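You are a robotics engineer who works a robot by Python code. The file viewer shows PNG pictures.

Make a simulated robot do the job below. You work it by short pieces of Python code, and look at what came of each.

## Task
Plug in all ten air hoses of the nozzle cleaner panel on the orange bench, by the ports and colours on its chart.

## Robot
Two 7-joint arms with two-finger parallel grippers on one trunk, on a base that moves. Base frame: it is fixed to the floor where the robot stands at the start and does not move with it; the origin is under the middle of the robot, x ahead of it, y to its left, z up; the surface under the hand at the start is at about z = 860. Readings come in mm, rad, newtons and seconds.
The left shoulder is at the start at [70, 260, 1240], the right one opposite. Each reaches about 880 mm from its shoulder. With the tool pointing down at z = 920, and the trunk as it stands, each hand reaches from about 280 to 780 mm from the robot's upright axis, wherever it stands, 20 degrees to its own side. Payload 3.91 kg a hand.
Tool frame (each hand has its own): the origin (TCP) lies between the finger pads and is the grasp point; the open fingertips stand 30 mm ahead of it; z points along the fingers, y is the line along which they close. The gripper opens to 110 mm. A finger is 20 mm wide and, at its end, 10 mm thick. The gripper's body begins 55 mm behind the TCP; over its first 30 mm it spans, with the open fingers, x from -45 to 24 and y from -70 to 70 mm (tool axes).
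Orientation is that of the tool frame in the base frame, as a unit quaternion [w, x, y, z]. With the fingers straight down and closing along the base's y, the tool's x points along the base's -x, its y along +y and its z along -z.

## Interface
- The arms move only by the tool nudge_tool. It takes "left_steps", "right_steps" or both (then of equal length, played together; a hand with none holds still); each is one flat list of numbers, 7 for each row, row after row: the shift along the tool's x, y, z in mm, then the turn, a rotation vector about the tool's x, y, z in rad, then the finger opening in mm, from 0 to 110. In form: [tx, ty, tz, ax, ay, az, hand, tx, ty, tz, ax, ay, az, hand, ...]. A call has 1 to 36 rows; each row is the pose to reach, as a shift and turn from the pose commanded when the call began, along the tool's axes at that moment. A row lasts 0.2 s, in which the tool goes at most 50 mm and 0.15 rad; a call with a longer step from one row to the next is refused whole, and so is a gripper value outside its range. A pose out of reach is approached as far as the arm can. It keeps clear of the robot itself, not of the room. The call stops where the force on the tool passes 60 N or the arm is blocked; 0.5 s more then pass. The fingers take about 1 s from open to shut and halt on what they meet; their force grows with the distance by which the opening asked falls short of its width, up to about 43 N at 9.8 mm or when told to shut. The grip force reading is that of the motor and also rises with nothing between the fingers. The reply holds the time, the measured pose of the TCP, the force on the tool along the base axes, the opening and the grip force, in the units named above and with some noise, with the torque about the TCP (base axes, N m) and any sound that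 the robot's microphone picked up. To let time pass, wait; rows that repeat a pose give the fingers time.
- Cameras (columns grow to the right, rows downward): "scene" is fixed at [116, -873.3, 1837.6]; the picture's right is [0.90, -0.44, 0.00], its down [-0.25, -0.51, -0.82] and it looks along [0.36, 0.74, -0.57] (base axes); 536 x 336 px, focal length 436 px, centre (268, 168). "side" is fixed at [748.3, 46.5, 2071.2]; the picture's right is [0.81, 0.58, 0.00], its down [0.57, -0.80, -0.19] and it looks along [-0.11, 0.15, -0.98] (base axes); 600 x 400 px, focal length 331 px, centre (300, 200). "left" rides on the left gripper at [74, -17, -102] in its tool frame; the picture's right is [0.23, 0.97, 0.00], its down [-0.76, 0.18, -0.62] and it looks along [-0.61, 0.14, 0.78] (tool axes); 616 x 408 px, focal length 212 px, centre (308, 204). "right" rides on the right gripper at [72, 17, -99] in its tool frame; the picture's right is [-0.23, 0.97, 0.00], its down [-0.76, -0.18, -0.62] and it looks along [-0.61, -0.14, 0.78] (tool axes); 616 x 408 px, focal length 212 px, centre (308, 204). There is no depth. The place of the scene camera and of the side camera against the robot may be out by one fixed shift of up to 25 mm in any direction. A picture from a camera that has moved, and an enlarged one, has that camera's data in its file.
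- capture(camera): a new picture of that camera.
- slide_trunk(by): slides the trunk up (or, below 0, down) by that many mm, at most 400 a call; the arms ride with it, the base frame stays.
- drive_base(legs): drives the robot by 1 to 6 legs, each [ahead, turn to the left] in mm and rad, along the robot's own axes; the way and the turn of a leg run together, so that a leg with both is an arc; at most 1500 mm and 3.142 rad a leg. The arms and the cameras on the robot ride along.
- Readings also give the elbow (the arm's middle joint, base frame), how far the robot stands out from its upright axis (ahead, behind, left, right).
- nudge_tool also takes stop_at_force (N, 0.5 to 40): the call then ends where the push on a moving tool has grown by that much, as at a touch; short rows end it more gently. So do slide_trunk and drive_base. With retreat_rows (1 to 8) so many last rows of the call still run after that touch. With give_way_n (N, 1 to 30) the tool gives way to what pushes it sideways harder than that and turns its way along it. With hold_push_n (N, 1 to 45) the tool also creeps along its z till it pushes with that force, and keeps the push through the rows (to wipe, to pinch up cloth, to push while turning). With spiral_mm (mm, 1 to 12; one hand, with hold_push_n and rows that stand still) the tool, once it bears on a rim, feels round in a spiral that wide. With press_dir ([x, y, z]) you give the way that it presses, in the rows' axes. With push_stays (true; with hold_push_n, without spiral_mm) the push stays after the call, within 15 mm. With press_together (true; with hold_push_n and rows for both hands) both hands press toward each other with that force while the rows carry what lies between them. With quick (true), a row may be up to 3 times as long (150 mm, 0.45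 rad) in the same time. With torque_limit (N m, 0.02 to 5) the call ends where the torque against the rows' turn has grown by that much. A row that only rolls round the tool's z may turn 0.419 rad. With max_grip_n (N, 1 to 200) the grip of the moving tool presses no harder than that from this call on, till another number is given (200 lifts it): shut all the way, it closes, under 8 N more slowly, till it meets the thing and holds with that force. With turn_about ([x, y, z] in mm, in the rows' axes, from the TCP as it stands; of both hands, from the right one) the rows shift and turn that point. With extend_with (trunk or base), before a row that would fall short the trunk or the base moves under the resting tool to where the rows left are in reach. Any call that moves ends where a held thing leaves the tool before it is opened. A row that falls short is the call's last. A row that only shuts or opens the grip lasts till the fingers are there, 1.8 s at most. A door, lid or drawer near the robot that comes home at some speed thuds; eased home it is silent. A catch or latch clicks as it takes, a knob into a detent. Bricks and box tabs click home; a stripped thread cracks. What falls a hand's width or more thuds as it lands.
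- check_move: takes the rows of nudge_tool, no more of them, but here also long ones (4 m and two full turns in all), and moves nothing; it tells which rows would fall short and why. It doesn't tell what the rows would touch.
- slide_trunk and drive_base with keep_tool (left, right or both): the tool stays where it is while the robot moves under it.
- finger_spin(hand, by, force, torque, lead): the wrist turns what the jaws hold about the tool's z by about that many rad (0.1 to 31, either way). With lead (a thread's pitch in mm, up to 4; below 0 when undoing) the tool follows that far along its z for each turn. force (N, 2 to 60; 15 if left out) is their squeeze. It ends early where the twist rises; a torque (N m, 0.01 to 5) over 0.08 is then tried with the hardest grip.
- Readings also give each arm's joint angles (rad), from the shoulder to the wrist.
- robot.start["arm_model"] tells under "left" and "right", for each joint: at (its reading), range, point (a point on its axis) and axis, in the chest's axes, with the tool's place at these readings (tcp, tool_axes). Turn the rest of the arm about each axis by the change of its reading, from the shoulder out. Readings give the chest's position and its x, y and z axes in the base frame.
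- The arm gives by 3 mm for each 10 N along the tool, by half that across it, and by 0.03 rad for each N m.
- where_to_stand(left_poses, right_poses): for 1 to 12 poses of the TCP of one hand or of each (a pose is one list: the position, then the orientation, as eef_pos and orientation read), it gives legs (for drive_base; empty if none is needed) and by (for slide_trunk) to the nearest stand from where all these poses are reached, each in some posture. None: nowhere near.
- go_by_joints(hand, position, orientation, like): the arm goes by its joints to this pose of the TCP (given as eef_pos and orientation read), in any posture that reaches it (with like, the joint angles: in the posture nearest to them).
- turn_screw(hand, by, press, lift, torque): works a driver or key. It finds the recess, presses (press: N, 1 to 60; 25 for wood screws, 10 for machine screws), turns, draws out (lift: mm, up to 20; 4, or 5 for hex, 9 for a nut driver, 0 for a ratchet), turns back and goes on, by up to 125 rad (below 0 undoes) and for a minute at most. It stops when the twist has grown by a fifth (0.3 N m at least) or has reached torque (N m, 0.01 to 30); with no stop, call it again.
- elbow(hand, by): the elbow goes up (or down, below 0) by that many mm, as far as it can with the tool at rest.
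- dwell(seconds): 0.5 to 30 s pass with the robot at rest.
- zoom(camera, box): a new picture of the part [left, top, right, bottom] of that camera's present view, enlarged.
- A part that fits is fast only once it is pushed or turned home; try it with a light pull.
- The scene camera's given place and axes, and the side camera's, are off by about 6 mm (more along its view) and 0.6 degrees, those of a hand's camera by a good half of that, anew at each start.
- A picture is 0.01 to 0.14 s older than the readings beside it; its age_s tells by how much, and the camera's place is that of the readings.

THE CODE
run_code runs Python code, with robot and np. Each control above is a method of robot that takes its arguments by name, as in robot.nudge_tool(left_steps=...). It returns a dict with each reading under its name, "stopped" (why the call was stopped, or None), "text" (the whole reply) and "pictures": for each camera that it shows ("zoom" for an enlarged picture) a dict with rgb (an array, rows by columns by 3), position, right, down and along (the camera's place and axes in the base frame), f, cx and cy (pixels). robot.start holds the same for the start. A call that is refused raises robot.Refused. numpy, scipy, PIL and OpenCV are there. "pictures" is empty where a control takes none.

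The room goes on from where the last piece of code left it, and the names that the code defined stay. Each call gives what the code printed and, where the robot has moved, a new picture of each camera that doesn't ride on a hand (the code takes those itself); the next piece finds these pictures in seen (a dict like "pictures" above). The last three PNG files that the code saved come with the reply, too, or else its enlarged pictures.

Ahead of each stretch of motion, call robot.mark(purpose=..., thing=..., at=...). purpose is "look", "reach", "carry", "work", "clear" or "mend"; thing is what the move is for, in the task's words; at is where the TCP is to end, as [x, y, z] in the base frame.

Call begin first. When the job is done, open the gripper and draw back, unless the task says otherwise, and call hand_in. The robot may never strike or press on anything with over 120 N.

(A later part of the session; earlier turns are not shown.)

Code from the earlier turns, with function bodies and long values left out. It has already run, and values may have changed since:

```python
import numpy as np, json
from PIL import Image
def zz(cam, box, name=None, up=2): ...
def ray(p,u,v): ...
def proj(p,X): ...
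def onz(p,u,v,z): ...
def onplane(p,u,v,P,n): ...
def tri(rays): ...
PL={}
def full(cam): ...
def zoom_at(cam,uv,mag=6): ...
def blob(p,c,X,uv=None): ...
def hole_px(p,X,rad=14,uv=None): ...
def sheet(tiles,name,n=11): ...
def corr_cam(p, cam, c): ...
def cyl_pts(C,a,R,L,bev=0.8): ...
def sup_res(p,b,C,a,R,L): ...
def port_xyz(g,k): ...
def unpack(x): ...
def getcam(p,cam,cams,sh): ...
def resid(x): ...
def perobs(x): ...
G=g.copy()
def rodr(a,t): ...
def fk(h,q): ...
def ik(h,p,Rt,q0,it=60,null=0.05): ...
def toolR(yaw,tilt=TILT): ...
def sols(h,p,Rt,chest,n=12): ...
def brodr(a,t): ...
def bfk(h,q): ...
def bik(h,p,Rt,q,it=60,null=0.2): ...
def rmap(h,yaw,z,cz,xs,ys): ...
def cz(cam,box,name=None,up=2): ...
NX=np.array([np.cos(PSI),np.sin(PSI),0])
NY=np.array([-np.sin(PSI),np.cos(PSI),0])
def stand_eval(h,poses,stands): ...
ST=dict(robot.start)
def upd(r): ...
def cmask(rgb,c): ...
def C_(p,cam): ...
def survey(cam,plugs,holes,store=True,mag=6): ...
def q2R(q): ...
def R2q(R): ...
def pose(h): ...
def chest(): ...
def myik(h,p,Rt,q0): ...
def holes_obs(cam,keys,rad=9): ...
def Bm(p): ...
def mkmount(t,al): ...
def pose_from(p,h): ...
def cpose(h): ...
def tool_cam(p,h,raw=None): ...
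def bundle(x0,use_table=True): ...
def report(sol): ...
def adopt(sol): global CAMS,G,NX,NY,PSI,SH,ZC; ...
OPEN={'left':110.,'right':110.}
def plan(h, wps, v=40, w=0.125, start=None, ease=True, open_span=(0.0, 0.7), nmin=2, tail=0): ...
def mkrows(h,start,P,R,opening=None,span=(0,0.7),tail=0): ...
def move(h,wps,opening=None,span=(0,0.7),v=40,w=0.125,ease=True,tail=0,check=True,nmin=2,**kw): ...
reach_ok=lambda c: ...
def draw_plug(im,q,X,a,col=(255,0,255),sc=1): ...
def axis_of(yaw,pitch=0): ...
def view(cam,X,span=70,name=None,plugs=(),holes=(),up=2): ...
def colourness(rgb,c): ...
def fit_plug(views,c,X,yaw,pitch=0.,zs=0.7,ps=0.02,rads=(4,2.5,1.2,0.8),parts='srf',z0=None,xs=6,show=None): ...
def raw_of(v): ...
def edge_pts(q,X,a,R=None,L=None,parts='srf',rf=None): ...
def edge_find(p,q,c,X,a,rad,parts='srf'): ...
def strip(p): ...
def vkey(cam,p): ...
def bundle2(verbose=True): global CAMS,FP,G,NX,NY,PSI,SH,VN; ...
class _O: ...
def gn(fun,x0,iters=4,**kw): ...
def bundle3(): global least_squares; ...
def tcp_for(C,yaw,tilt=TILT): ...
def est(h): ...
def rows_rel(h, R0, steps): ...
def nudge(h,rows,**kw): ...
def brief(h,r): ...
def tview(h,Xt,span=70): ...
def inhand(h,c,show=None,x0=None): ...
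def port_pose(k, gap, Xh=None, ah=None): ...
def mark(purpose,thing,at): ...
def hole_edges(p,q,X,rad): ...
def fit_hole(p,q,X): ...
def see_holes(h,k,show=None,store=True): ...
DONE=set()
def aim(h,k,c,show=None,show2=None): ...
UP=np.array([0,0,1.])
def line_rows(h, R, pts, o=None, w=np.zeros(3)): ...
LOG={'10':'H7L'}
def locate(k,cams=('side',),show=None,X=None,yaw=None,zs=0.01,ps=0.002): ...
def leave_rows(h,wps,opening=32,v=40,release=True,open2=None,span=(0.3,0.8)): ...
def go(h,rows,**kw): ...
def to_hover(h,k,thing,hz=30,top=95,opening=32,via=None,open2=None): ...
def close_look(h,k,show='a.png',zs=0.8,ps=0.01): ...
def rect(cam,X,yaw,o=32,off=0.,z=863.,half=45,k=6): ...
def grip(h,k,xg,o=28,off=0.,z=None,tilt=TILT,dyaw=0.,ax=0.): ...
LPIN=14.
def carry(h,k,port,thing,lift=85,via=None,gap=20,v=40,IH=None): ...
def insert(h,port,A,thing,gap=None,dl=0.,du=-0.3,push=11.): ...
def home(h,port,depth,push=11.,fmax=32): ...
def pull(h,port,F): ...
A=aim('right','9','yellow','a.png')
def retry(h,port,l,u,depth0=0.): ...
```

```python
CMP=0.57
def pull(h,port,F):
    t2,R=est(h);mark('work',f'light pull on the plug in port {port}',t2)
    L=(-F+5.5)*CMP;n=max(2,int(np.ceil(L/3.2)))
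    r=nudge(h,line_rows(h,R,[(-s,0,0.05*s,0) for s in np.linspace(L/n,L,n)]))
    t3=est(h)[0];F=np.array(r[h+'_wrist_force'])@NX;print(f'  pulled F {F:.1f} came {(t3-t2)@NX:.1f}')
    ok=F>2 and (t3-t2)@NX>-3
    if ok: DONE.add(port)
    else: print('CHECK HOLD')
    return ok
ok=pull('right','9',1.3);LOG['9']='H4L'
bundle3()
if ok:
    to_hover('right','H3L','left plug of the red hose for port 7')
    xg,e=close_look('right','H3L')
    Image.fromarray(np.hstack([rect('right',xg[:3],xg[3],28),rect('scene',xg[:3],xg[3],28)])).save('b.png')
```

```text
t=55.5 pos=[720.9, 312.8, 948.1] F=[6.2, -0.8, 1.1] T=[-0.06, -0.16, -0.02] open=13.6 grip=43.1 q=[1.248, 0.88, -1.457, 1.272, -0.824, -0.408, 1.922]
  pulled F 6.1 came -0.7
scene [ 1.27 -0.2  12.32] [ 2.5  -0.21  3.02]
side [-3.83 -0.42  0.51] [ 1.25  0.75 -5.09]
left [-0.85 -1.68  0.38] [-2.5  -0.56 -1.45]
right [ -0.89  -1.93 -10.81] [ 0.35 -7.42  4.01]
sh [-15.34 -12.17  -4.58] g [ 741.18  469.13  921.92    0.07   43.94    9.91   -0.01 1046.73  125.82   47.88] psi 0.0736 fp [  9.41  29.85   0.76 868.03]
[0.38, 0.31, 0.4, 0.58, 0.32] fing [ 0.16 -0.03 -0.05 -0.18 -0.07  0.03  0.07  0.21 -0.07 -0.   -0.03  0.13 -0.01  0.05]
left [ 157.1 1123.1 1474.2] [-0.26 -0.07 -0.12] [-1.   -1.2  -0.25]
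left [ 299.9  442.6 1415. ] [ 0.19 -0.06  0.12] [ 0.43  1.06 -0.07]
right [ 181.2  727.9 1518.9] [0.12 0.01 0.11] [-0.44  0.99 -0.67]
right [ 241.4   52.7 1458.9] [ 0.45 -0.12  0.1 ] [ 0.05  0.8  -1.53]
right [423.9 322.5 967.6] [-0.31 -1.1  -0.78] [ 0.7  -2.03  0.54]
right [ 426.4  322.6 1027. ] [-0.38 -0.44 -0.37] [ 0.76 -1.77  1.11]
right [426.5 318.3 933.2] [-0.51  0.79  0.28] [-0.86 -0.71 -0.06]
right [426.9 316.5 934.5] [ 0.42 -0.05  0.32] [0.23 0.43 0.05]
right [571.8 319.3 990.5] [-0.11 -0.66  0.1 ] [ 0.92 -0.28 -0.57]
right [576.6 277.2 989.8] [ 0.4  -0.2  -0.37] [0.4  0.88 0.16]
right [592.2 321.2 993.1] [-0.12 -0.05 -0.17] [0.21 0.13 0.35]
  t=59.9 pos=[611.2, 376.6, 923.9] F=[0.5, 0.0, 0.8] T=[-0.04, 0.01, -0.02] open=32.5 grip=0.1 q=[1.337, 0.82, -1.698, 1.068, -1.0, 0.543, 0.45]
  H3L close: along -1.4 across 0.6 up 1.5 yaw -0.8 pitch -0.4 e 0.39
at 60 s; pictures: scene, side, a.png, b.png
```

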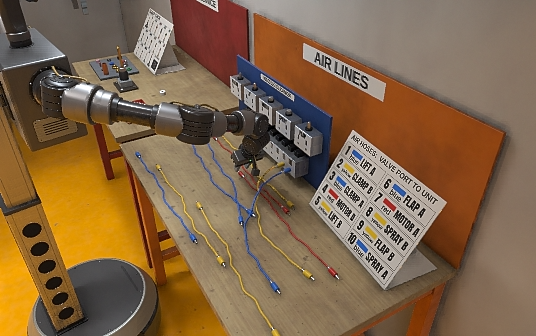

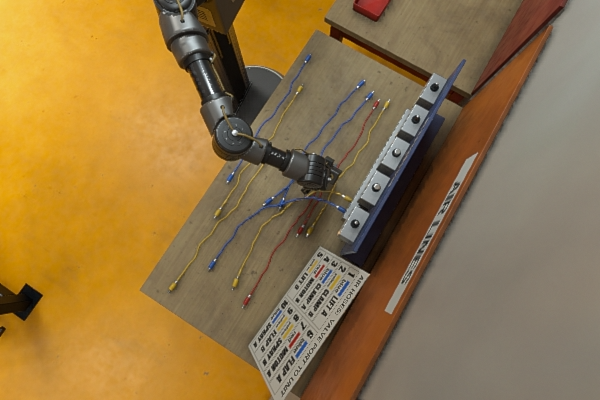

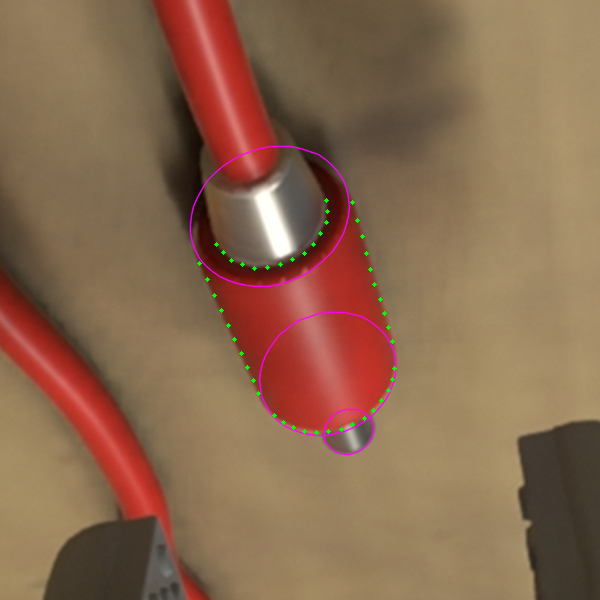

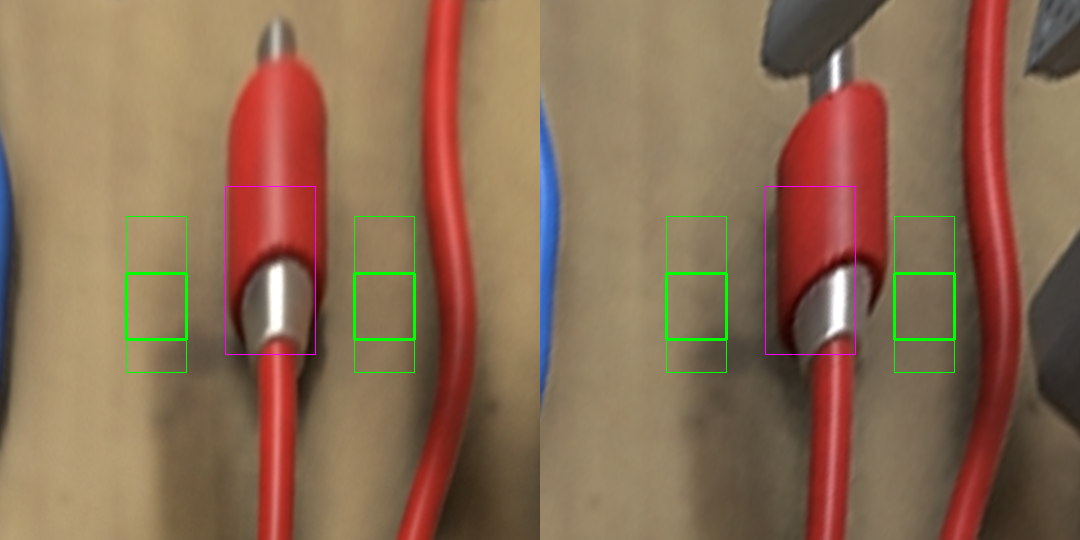

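```python
def leave_rows(h,wps,opening=32,v=40,release=True,open2=None,span=(0.3,0.8)):
    t,R=est(h);F=np.array(ST[h+'_wrist_force']);pull=float(F@NX)
    cmd=t-NX*CMP*pull if release else t
    st,P,RR=plan(h,wps,v=v,start=(t,R));rows=[]
    if release:
        rows=rows_rel(h,R,[(t-cmd,[0,0,0],0),(t-cmd,[0,0,0],opening)]);OPEN[h]=opening
    return rows+mkrows(h,(cmd,R),P,RR,open2 if open2 else opening,span)
IH=grip('right','H3L',xg,o=26)
if IH is not None and 12.5<ST['right_opening']<14.5:
    carry('right','H3L','7','red hose to valve port 7',lift=70,gap=8,IH=IH)
    A=aim('right','7','red','a.png');Xc=A['t']+A['R']@A['Xh']
    view('side',A['tip'],70,'b.png',[(Xc,A['a'])],[port_xyz(G,'7')]);cz('scene',[170,130,330,290],'c.png');
```

```text
t=61.9 pos=[613.6, 375.3, 890.5] F=[1.3, 0.6, -0.3] T=[-0.02, -0.02, -0.04] open=25.4 grip=0.0 q=[1.278, 0.794, -1.698, 1.014, -0.944, 0.532, 0.428]
  t=62.7 pos=[613.8, 375.3, 890.2] F=[0.0, -0.2, -0.2] T=[-0.02, -0.01, 0.0] open=13.4 grip=43.4 q=[1.278, 0.792, -1.7, 1.011, -0.944, 0.534, 0.428]
   > left_mean force: [-0.07, 0.12, -0.52]
   > right_mean force: [-0.15, -0.24, 0.04]
  in hand: axial 0.4 up 1.2 side 0.2 pitch(down+) -0.1 yaw 0.8 cost 11.8
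  t=66.8 pos=[693.5, 399.7, 945.4] F=[-0.4, 0.0, -0.3] T=[0.02, 0.01, 0.01] open=13.4 grip=43.2 q=[1.22, 0.777, -1.408, 1.398, -0.937, -0.565, 2.091]
  in hand: axial 1.8 up 0.4 side -0.0 pitch(down+) -0.4 yaw 0.3 cost 1.2
  holes [('3', 1.3, -0.4, 3.71, 48), ('4', 1.2, -0.4, 3.71, 48), ('5', 1.0, -0.4, 3.71, 48), ('6', 1.0, -0.4, 3.71, 48)]
  hole from tip: ahead 8.2 left 0.3 up -0.2; plug yaw off -0.0 pitch up -0.0; holes 4
at 67 s; pictures: scene, side, a.png, b.png, c.png
```

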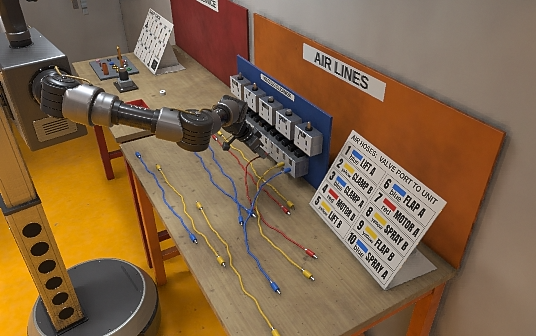

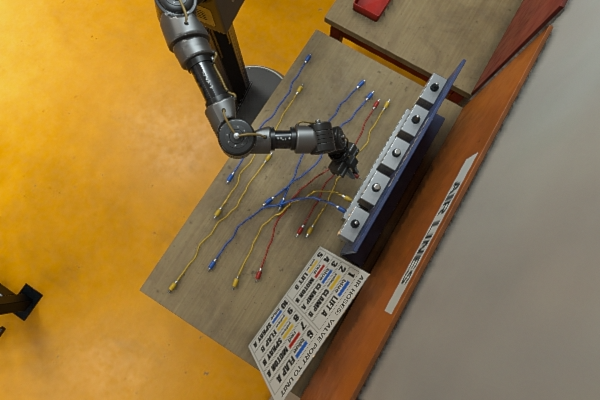

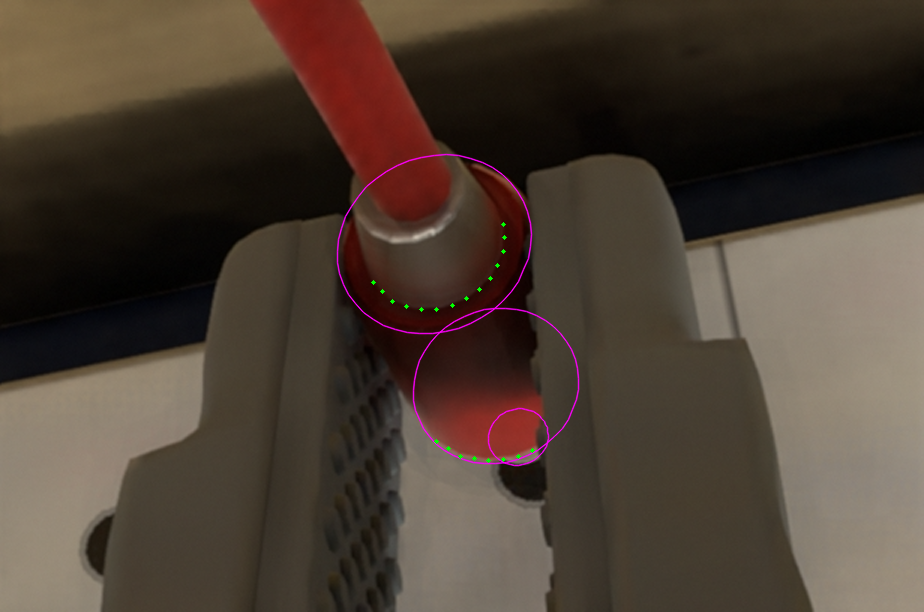

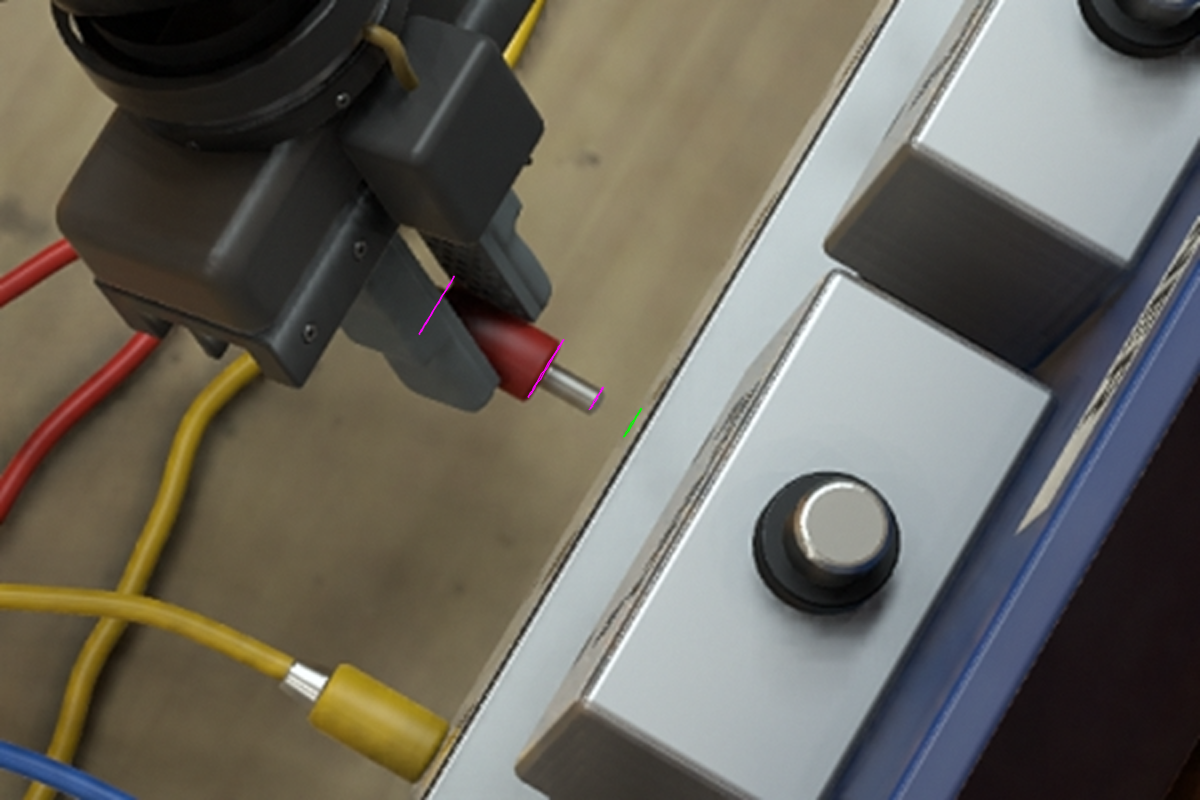

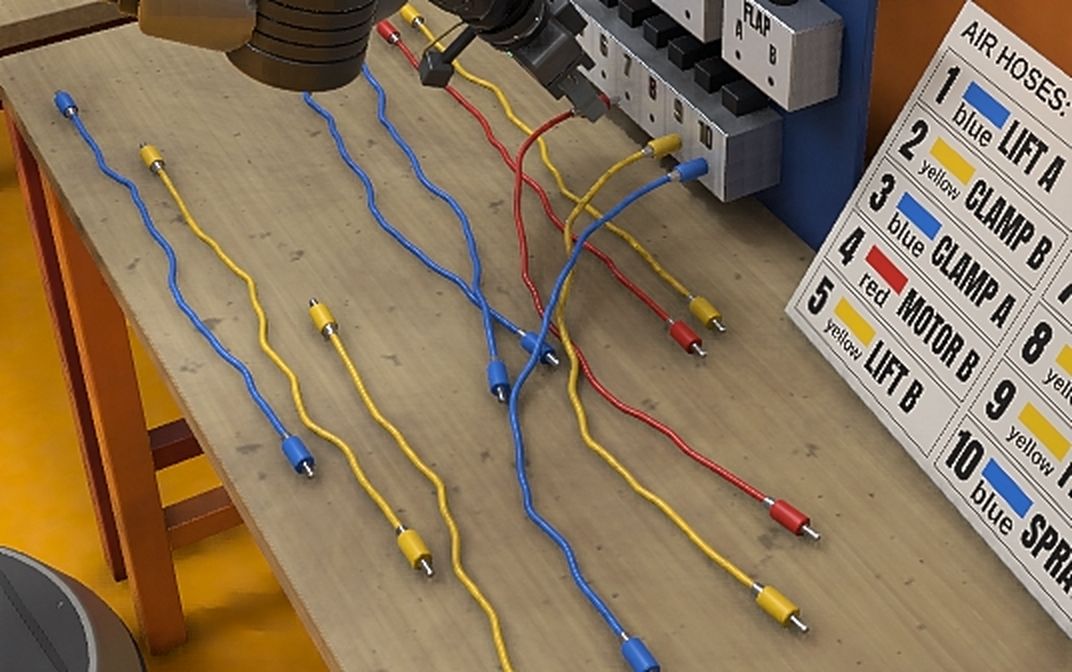

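```python
def insert(h,port,A,thing,gap=None,dl=0.,du=0.1,push=11.):
    d=A['d'];gap=float(d@NX) if gap is None else gap;l=float(d@NY)+dl;u=float(d[2])+du;R=A['R']
    w=np.cross(A['a'],NX)
    if np.linalg.norm(w)<np.radians(1.5): w=np.zeros(3)
    corr=-np.cross(w,A['tip']-A['t']);l+=corr@NY;u+=corr[2];g0=gap+corr@NX
    mark('work',thing,A['t']+NX*(g0+LPIN)+NY*l+UP*u)
    t0=est(h)[0]
    pts=[(g0*.2,l*.7,u*.7,.7),(g0*.45,l,u,1),(g0*.72,l,u,1)]+[(g0+s,l,u,1) for s in(0,2.2,4.4,6.6)]
    r=nudge(h,line_rows(h,R,pts,w=w),stop_at_force=7)
    t1,R1=est(h);depth=(t1-t0)@NX-g0;F=np.array(r[h+'_wrist_force'])@NX
    print(f'  depth {depth:.1f} F {F:.1f}')
    if depth<3.3: print('NOT IN');return False
    return home(h,port,6.6 if not r['stopped'] else depth,push)
def next_pick(h,k,thing,o=28,**kw):
    to_hover(h,k,thing,**kw);xg,e=close_look(h,k)
    Image.fromarray(np.hstack([rect(h,xg[:3],xg[3],o),rect('scene',xg[:3],xg[3],o)])).save('b.png');return xg
ok=insert('right','7',A,'push the red plug into valve port 7');LOG['7']='H3L'
if ok:
    x,e=locate('H8L',('scene',));PL['H8L']['X'],PL['H8L']['yaw']=x[:3],x[3]
    xg=next_pick('right','H8L','left plug of the yellow hose for port 8')
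```

```text
t=68.7 pos=[709.2, 401.1, 946.3] F=[-2.9, -1.5, 0.6] T=[-0.03, -0.02, -0.02] open=13.4 grip=43.1 q=[1.229, 0.744, -1.408, 1.323, -0.922, -0.548, 2.049]
  depth 6.7 F -3.0
  t=70.6 pos=[715.5, 402.0, 945.2] F=[-23.4, -3.1, 3.0] T=[-0.02, 0.27, -0.08] open=13.4 grip=42.8 q=[1.237, 0.714, -1.407, 1.248, -0.923, -0.517, 2.011]
   > heard: snap
  pressed 7.4 F -23.6 snap True
  t=72.1 pos=[714.5, 401.2, 944.8] F=[8.8, -1.3, 1.0] T=[-0.03, -0.22, -0.08] open=13.4 grip=43.4 q=[1.223, 0.742, -1.398, 1.311, -0.906, -0.552, 2.03]
  pulled F 8.7 came -0.9
  H8L at [405.97 280.49 867.5 ] yaw [91.79  0.01] moved 1.1 e 0.3
  t=76.5 pos=[406.6, 263.2, 924.8] F=[0.0, 1.0, 0.4] T=[0.03, -0.01, -0.02] open=32.3 grip=0.0 q=[0.977, 1.454, -1.468, 1.847, -0.833, 0.312, 0.543]
  H8L close: along -1.5 across 1.7 up 1.0 yaw -0.9 pitch -0.5 e 0.34
at 77 s; pictures: scene, side, a.png, b.png
```

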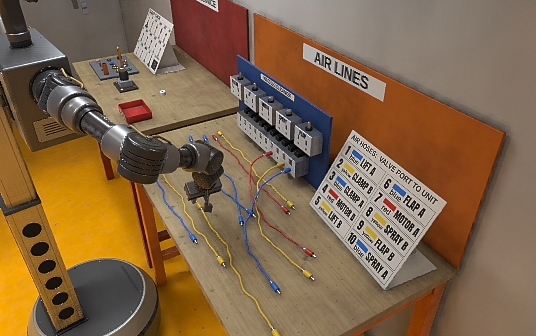

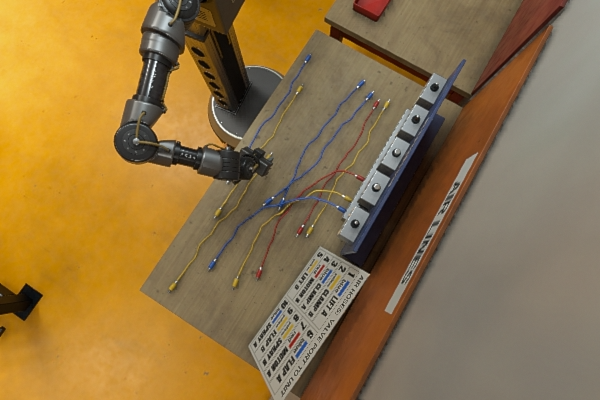

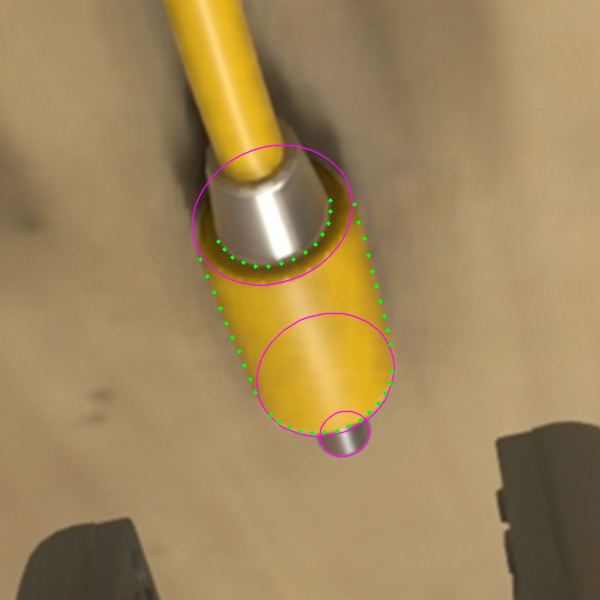

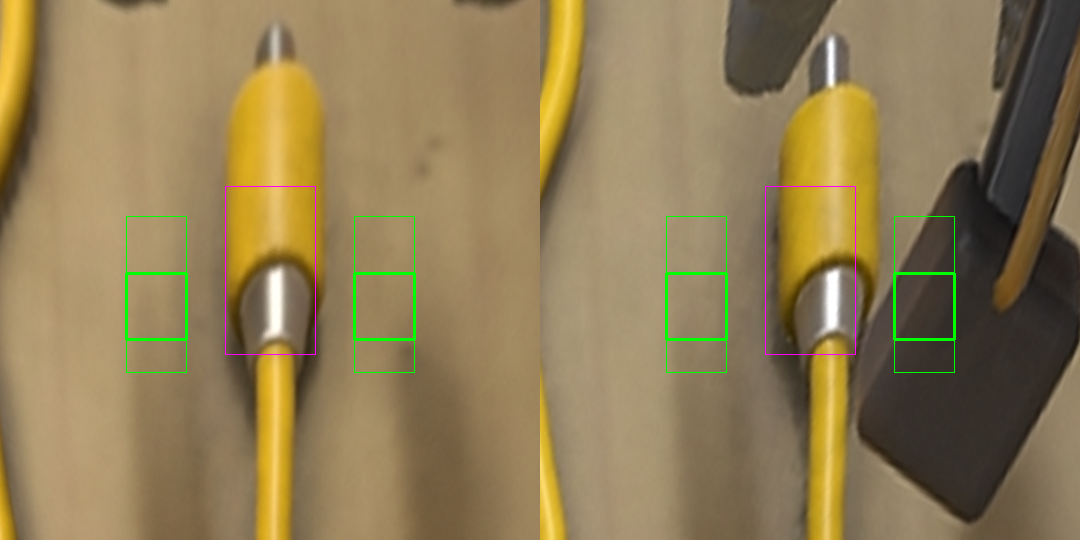

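```python
CMP=0.54
def pick_carry(h,k,xg,port,thing,o=28,off=0.,gripkw={},**kw):
    IH=grip(h,k,xg,o=o,off=off,**gripkw)
    if IH is None or not 12.5<ST[h+'_opening']<14.5: print('GRIP?');return None
    carry(h,k,port,thing,gap=8,IH=IH,**kw)
    return look_port(h,k,port)
def look_port(h,k,port):
    A=aim(h,port,PL[k]['c'],'a.png');Xc=A['t']+A['R']@A['Xh']
    view('side',A['tip'],70,'b.png',[(Xc,A['a'])],[port_xyz(G,port)],up=1);cz('scene',[150,110,330,290],'c.png');return A
A=pick_carry('right','H8L',xg,'8','yellow hose to valve port 8',lift=110)
```

```text
t=78.6 pos=[407.8, 264.5, 893.2] F=[-0.8, -0.8, 0.3] T=[0.0, 0.02, -0.01] open=28.3 grip=0.0 q=[0.911, 1.417, -1.494, 1.801, -0.745, 0.284, 0.524]
  t=79.1 pos=[408.0, 264.4, 893.1] F=[0.6, 0.4, 0.7] T=[0.0, 0.02, 0.0] open=13.6 grip=43.0 q=[0.911, 1.417, -1.494, 1.799, -0.745, 0.284, 0.522]
   > left_mean force: [0.41, -0.06, 0.23]
   > right_mean force: [-0.06, 0.15, -0.17]
  in hand: axial 1.4 up -0.4 side 0.1 pitch(down+) -0.5 yaw 0.6 cost 1.0
  t=83.0 pos=[696.8, 355.9, 946.8] F=[-0.5, 0.0, -0.5] T=[0.03, -0.05, 0.01] open=13.6 grip=42.8 q=[1.208, 0.855, -1.391, 1.382, -0.902, -0.499, 2.011]
  in hand: axial 2.0 up -0.8 side 0.0 pitch(down+) -0.5 yaw 0.3 cost 1.4
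  holes [('4', -0.4, -0.5, 3.7, 48), ('5', -0.3, -0.6, 3.69, 48), ('6', -0.1, -0.6, 3.68, 48), ('MOTOR A', -0.5, -1.1, 3.66, 28)]
  hole from tip: ahead 8.1 left 0.3 up -0.4; plug yaw off -0.3 pitch up -0.2; holes 4
at 83 s; pictures: scene, side, a.png, b.png, c.png
```

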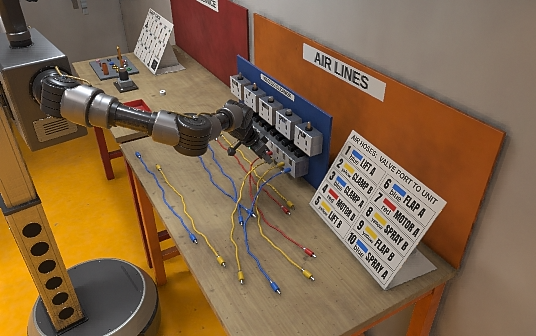

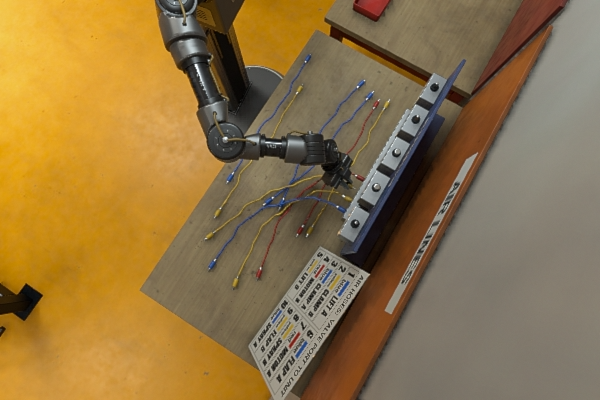

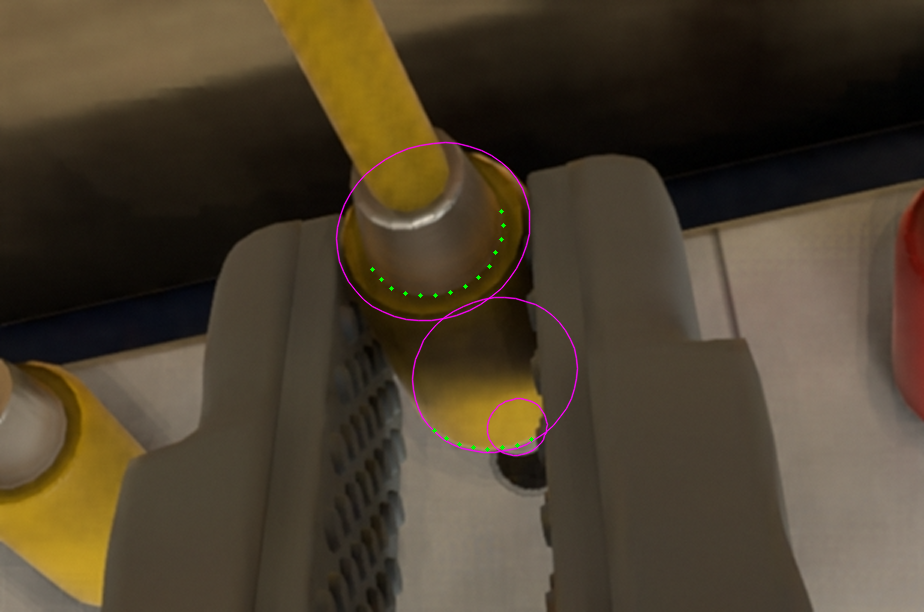

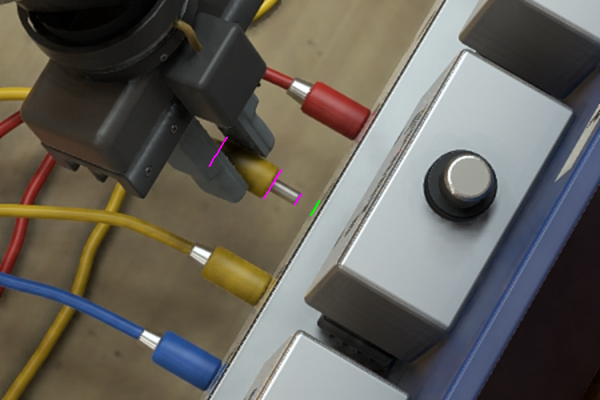

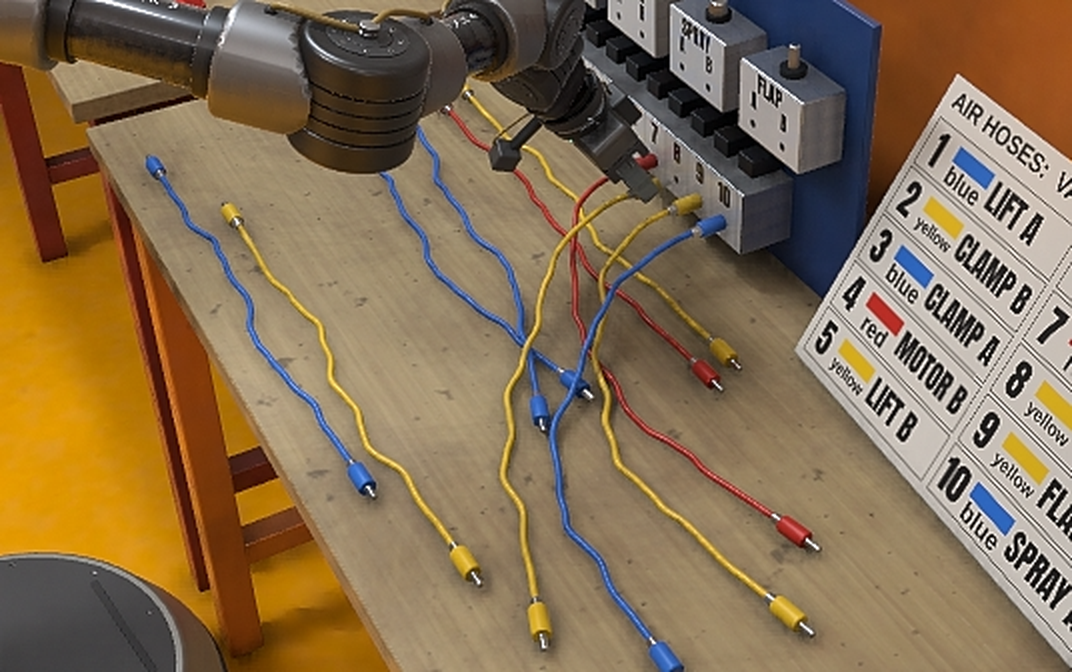

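```python
ok=insert('right','8',A,'push the yellow plug into valve port 8');LOG['8']='H8L'
if ok:
    x,e=locate('H5L',('side',));PL['H5L']['X'],PL['H5L']['yaw']=x[:3],x[3]
    xg=next_pick('right','H5L','left plug of the blue hose for port 6')
```

```text
t=85.0 pos=[707.2, 356.7, 946.6] F=[0.3, -0.8, 2.0] T=[-0.02, -0.14, -0.05] open=13.6 grip=43.2 q=[1.213, 0.831, -1.388, 1.326, -0.895, -0.485, 1.979]
   > stopped in row 7 (right hand): the force on the tool changed by as much as was asked; the commanded pose now lies on the row's line, as far along as the tool got
  depth 2.2 F 0.2
NOT IN
at 85 s; pictures: scene, side
```

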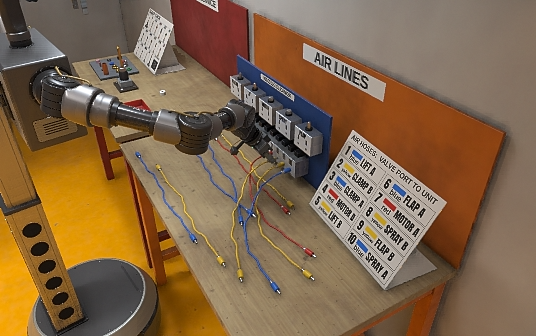

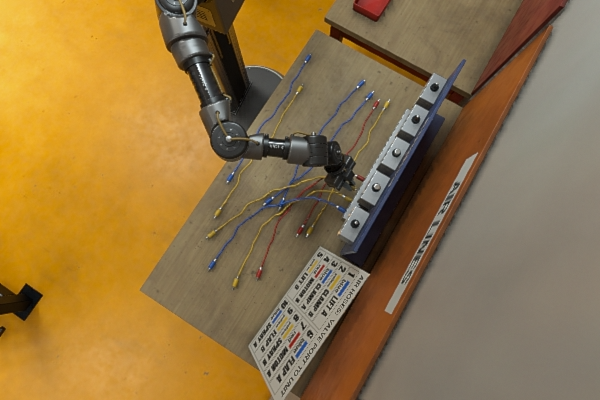

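```python
A=aim('right','8','yellow','a.png')
view('scene',port_xyz(G,'8'),30,'b.png',[],[port_xyz(G,'8')]);view('side',port_xyz(G,'8'),30,'c.png',[],[port_xyz(G,'8')]);
```

```text
in hand: axial 2.1 up -0.9 side -0.0 pitch(down+) -0.4 yaw 0.4 cost 1.1
  holes [('4', 0.4, -0.1, 3.7, 48), ('5', 0.3, -0.1, 3.72, 48), ('6', 0.1, -0.1, 3.71, 48), ('MOTOR A', -0.0, 0.1, 3.7, 48)]
  hole from tip: ahead -3.2 left 0.4 up -0.4; plug yaw off -0.3 pitch up -0.2; holes 4
at 85 s; pictures: a.png, b.png, c.png
```

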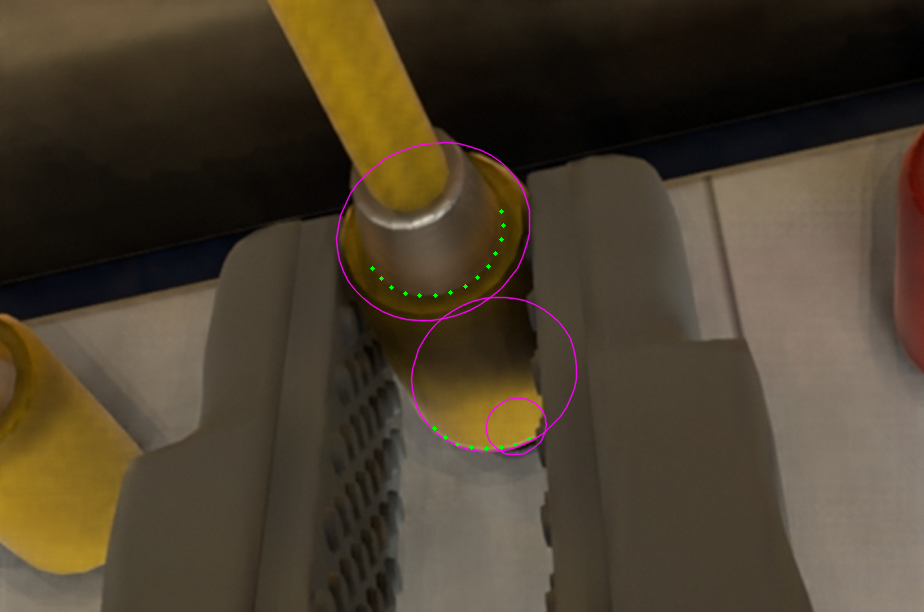

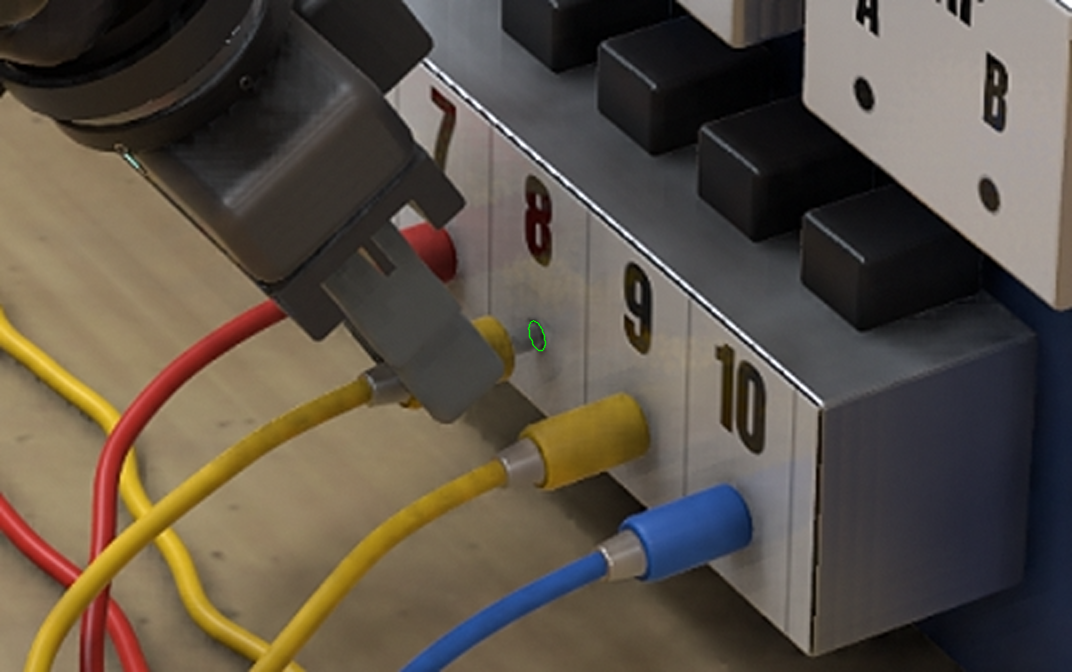

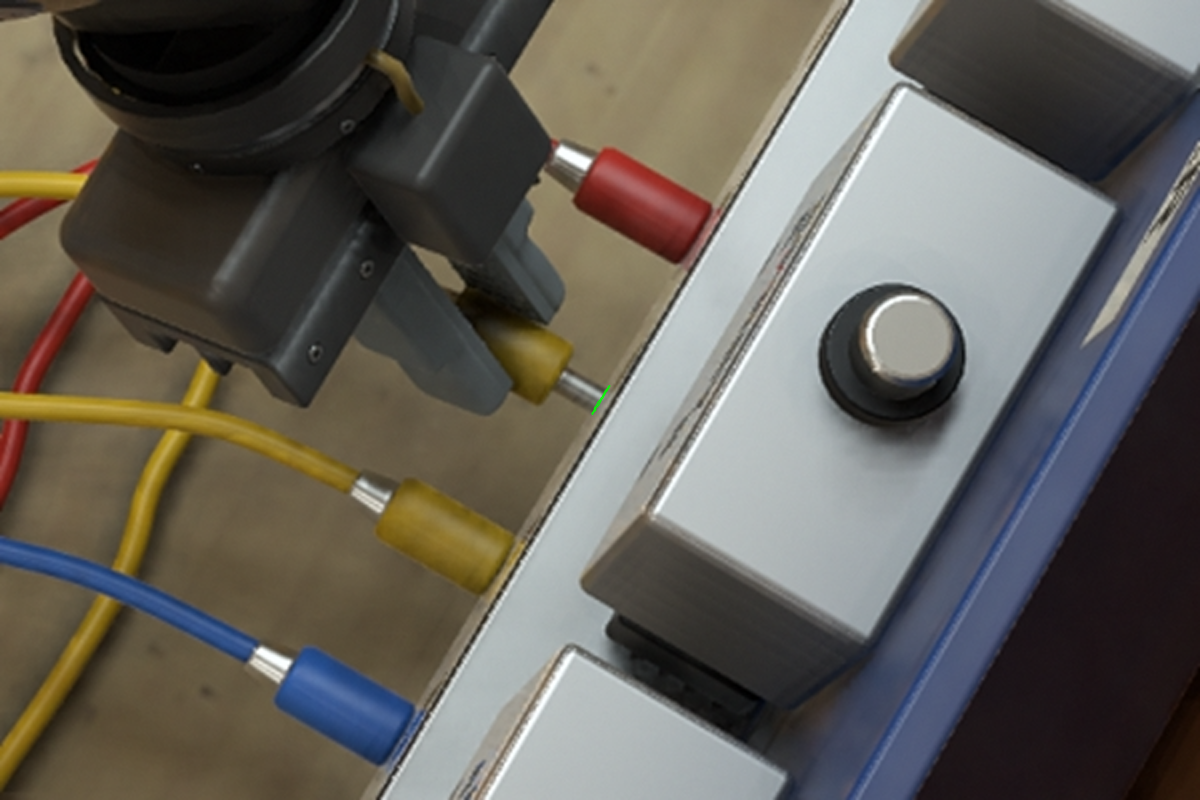

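```python
def home(h,port,depth,push=10.5,fmax=32):
    t1,R=est(h);L=LPIN-depth+push;n=int(np.ceil(L/2.6));F0=np.array(ST[h+'_wrist_force'])
    l=float(np.clip(0.3*(F0@NY),-.8,.8));u=float(np.clip(0.3*F0[2],-.8,.8))
    r=nudge(h,line_rows(h,R,[(s,l,u-0.04*s,0) for s in np.linspace(L/n,L,n)]),stop_at_force=fmax)
    t2=est(h)[0];F=np.array(r[h+'_wrist_force'])@NX;snap='snap' in r['text']
    print(f'  pressed {(t2-t1)@NX:.1f} F {F:.1f} snap {snap}')
    if not snap: print('NO SNAP');return False
    return pull(h,port,F)
_ins=insert
def insert(h,port,A,thing,gap=None,dl=None,du=None,push=10.5):
    dl=BIAS[h][0] if dl is None else dl;du=BIAS[h][1] if du is None else du
    d=A['d'];gap=float(d@NX) if gap is None else gap;l=float(d@NY)+dl;u=float(d[2])+du;R=A['R']
    w=np.cross(A['a'],NX)
    if np.linalg.norm(w)<np.radians(1.5): w=np.zeros(3)
    corr=-np.cross(w,A['tip']-A['t']);l+=corr@NY;u+=corr[2];g0=gap+corr@NX
    mark('work',thing,A['t']+NX*(g0+LPIN)+NY*l+UP*u)
    t0=est(h)[0]
    pts=[(g0*.2,l*.7,u*.7,.7),(g0*.45,l,u,1),(g0*.72,l,u,1)]+[(g0+s,l,u,1) for s in(0,2.2,4.4,6.6)]
    r=nudge(h,line_rows(h,R,pts,w=w),stop_at_force=9)
    t1,R1=est(h);depth=(t1-t0)@NX-g0;F=np.array(r[h+'_wrist_force'])@NX
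    print(f'  depth {depth:.1f} F {F:.1f} side {np.array(r[h+"_wrist_force"])@NY:.1f}')
    if depth<2.5: print('NOT IN');return False
    return home(h,port,6.6 if not r['stopped'] else depth,push)
BIAS={'right':(-0.3,0.4),'left':(0.,0.3)}
ok=home('right','8',3.0)
if ok:
    x,e=locate('H5L',('side',));PL['H5L']['X'],PL['H5L']['yaw']=x[:3],x[3]
    xg=next_pick('right','H5L','left plug of the blue hose for port 6')
```

```text
t=87.2 pos=[719.0, 357.6, 948.0] F=[-19.2, -1.9, 2.9] T=[0.05, 0.28, -0.06] open=13.6 grip=43.1 q=[1.227, 0.787, -1.388, 1.229, -0.904, -0.449, 1.932]
   > heard: snap
  pressed 11.4 F -19.3 snap True
  t=88.6 pos=[717.9, 356.2, 946.8] F=[6.5, -1.0, 0.9] T=[-0.07, -0.17, -0.06] open=13.6 grip=42.9 q=[1.215, 0.812, -1.379, 1.285, -0.887, -0.482, 1.951]
  pulled F 6.4 came -0.6
  H5L at [576.45 716.07 867.5 ] yaw [86.51  0.01] moved 0.5 e 0.3
  t=93.1 pos=[576.6, 701.1, 920.6] F=[-0.6, -0.2, -0.1] T=[-0.01, -0.01, -0.02] open=32.4 grip=0.0 q=[1.243, 0.339, -1.499, 1.223, -0.915, 0.005, 1.052]
  H5L close: along -3.7 across 0.7 up 2.5 yaw -0.7 pitch 1.6 e 0.61
at 93 s; pictures: scene, side, a.png, b.png
```

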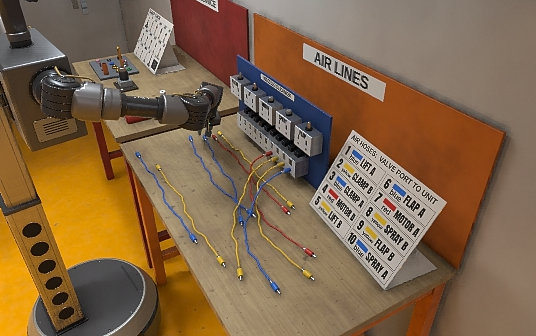

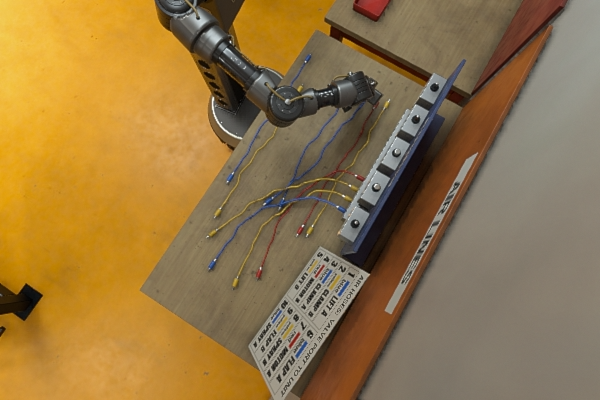

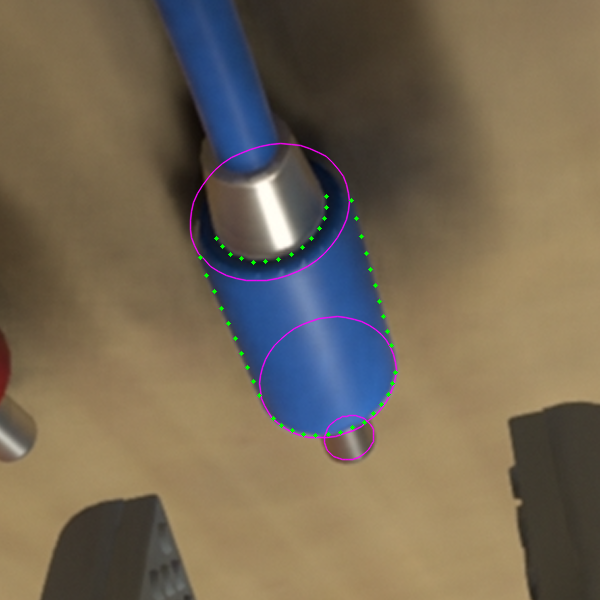

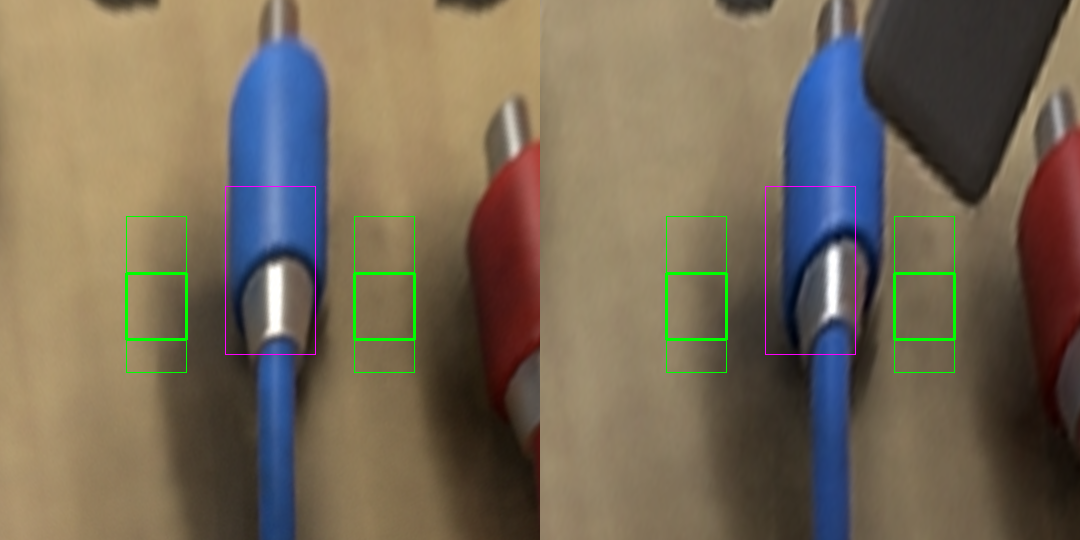

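```python
def blend(k,xg,f=0.3):
    pl=PL[k];a=axis_of(pl['yaw']);d=xg[:3]-pl['X'];x=xg.copy();x[:3]=xg[:3]-a*(d@a)*(1-f);return x
pf=port_pose('6',8)[0]
via=[(np.array([568,640,985.]),toolR(1.15)),(np.array([585,520,1000.]),toolR(0.55)),(np.array([640,455,975.]),toolR(0.17))]
A=pick_carry('right','H5L',blend('H5L',xg),'6','blue hose to valve port 6',via=via)
```

```text
t=94.9 pos=[577.2, 699.3, 893.9] F=[0.7, -0.8, 0.2] T=[-0.01, 0.02, 0.02] open=28.5 grip=0.0 q=[1.201, 0.326, -1.513, 1.178, -0.869, -0.009, 1.016]
  t=95.6 pos=[576.0, 699.0, 893.3] F=[0.5, 0.1, 0.2] T=[-0.01, 0.02, 0.0] open=13.6 grip=43.2 q=[1.199, 0.328, -1.511, 1.18, -0.869, -0.01, 1.016]
   > left_mean force: [-0.26, -0.27, -0.41]
   > right_mean force: [-0.16, -0.05, 0.31]
  in hand: axial -3.0 up 1.3 side 0.8 pitch(down+) -2.0 yaw 1.9 cost 7.1
  t=99.3 pos=[695.4, 442.9, 944.5] F=[0.4, -0.1, 0.5] T=[0.03, 0.01, -0.05] open=13.6 grip=42.8 q=[1.215, 0.67, -1.365, 1.339, -1.009, -0.607, 2.128]
  in hand: axial 1.9 up -1.1 side -0.0 pitch(down+) -4.0 yaw -0.1 cost 1.5
  holes [('2', 1.2, -1.1, 3.72, 48), ('3', 1.0, -1.0, 3.73, 48), ('4', 0.8, -1.1, 3.72, 48), ('5', 0.6, -1.1, 3.72, 48)]
  hole from tip: ahead 2.8 left 0.7 up 1.9; plug yaw off -0.0 pitch up 2.2; holes 4
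at 100 s; pictures: scene, side, a.png, b.png, c.png
```

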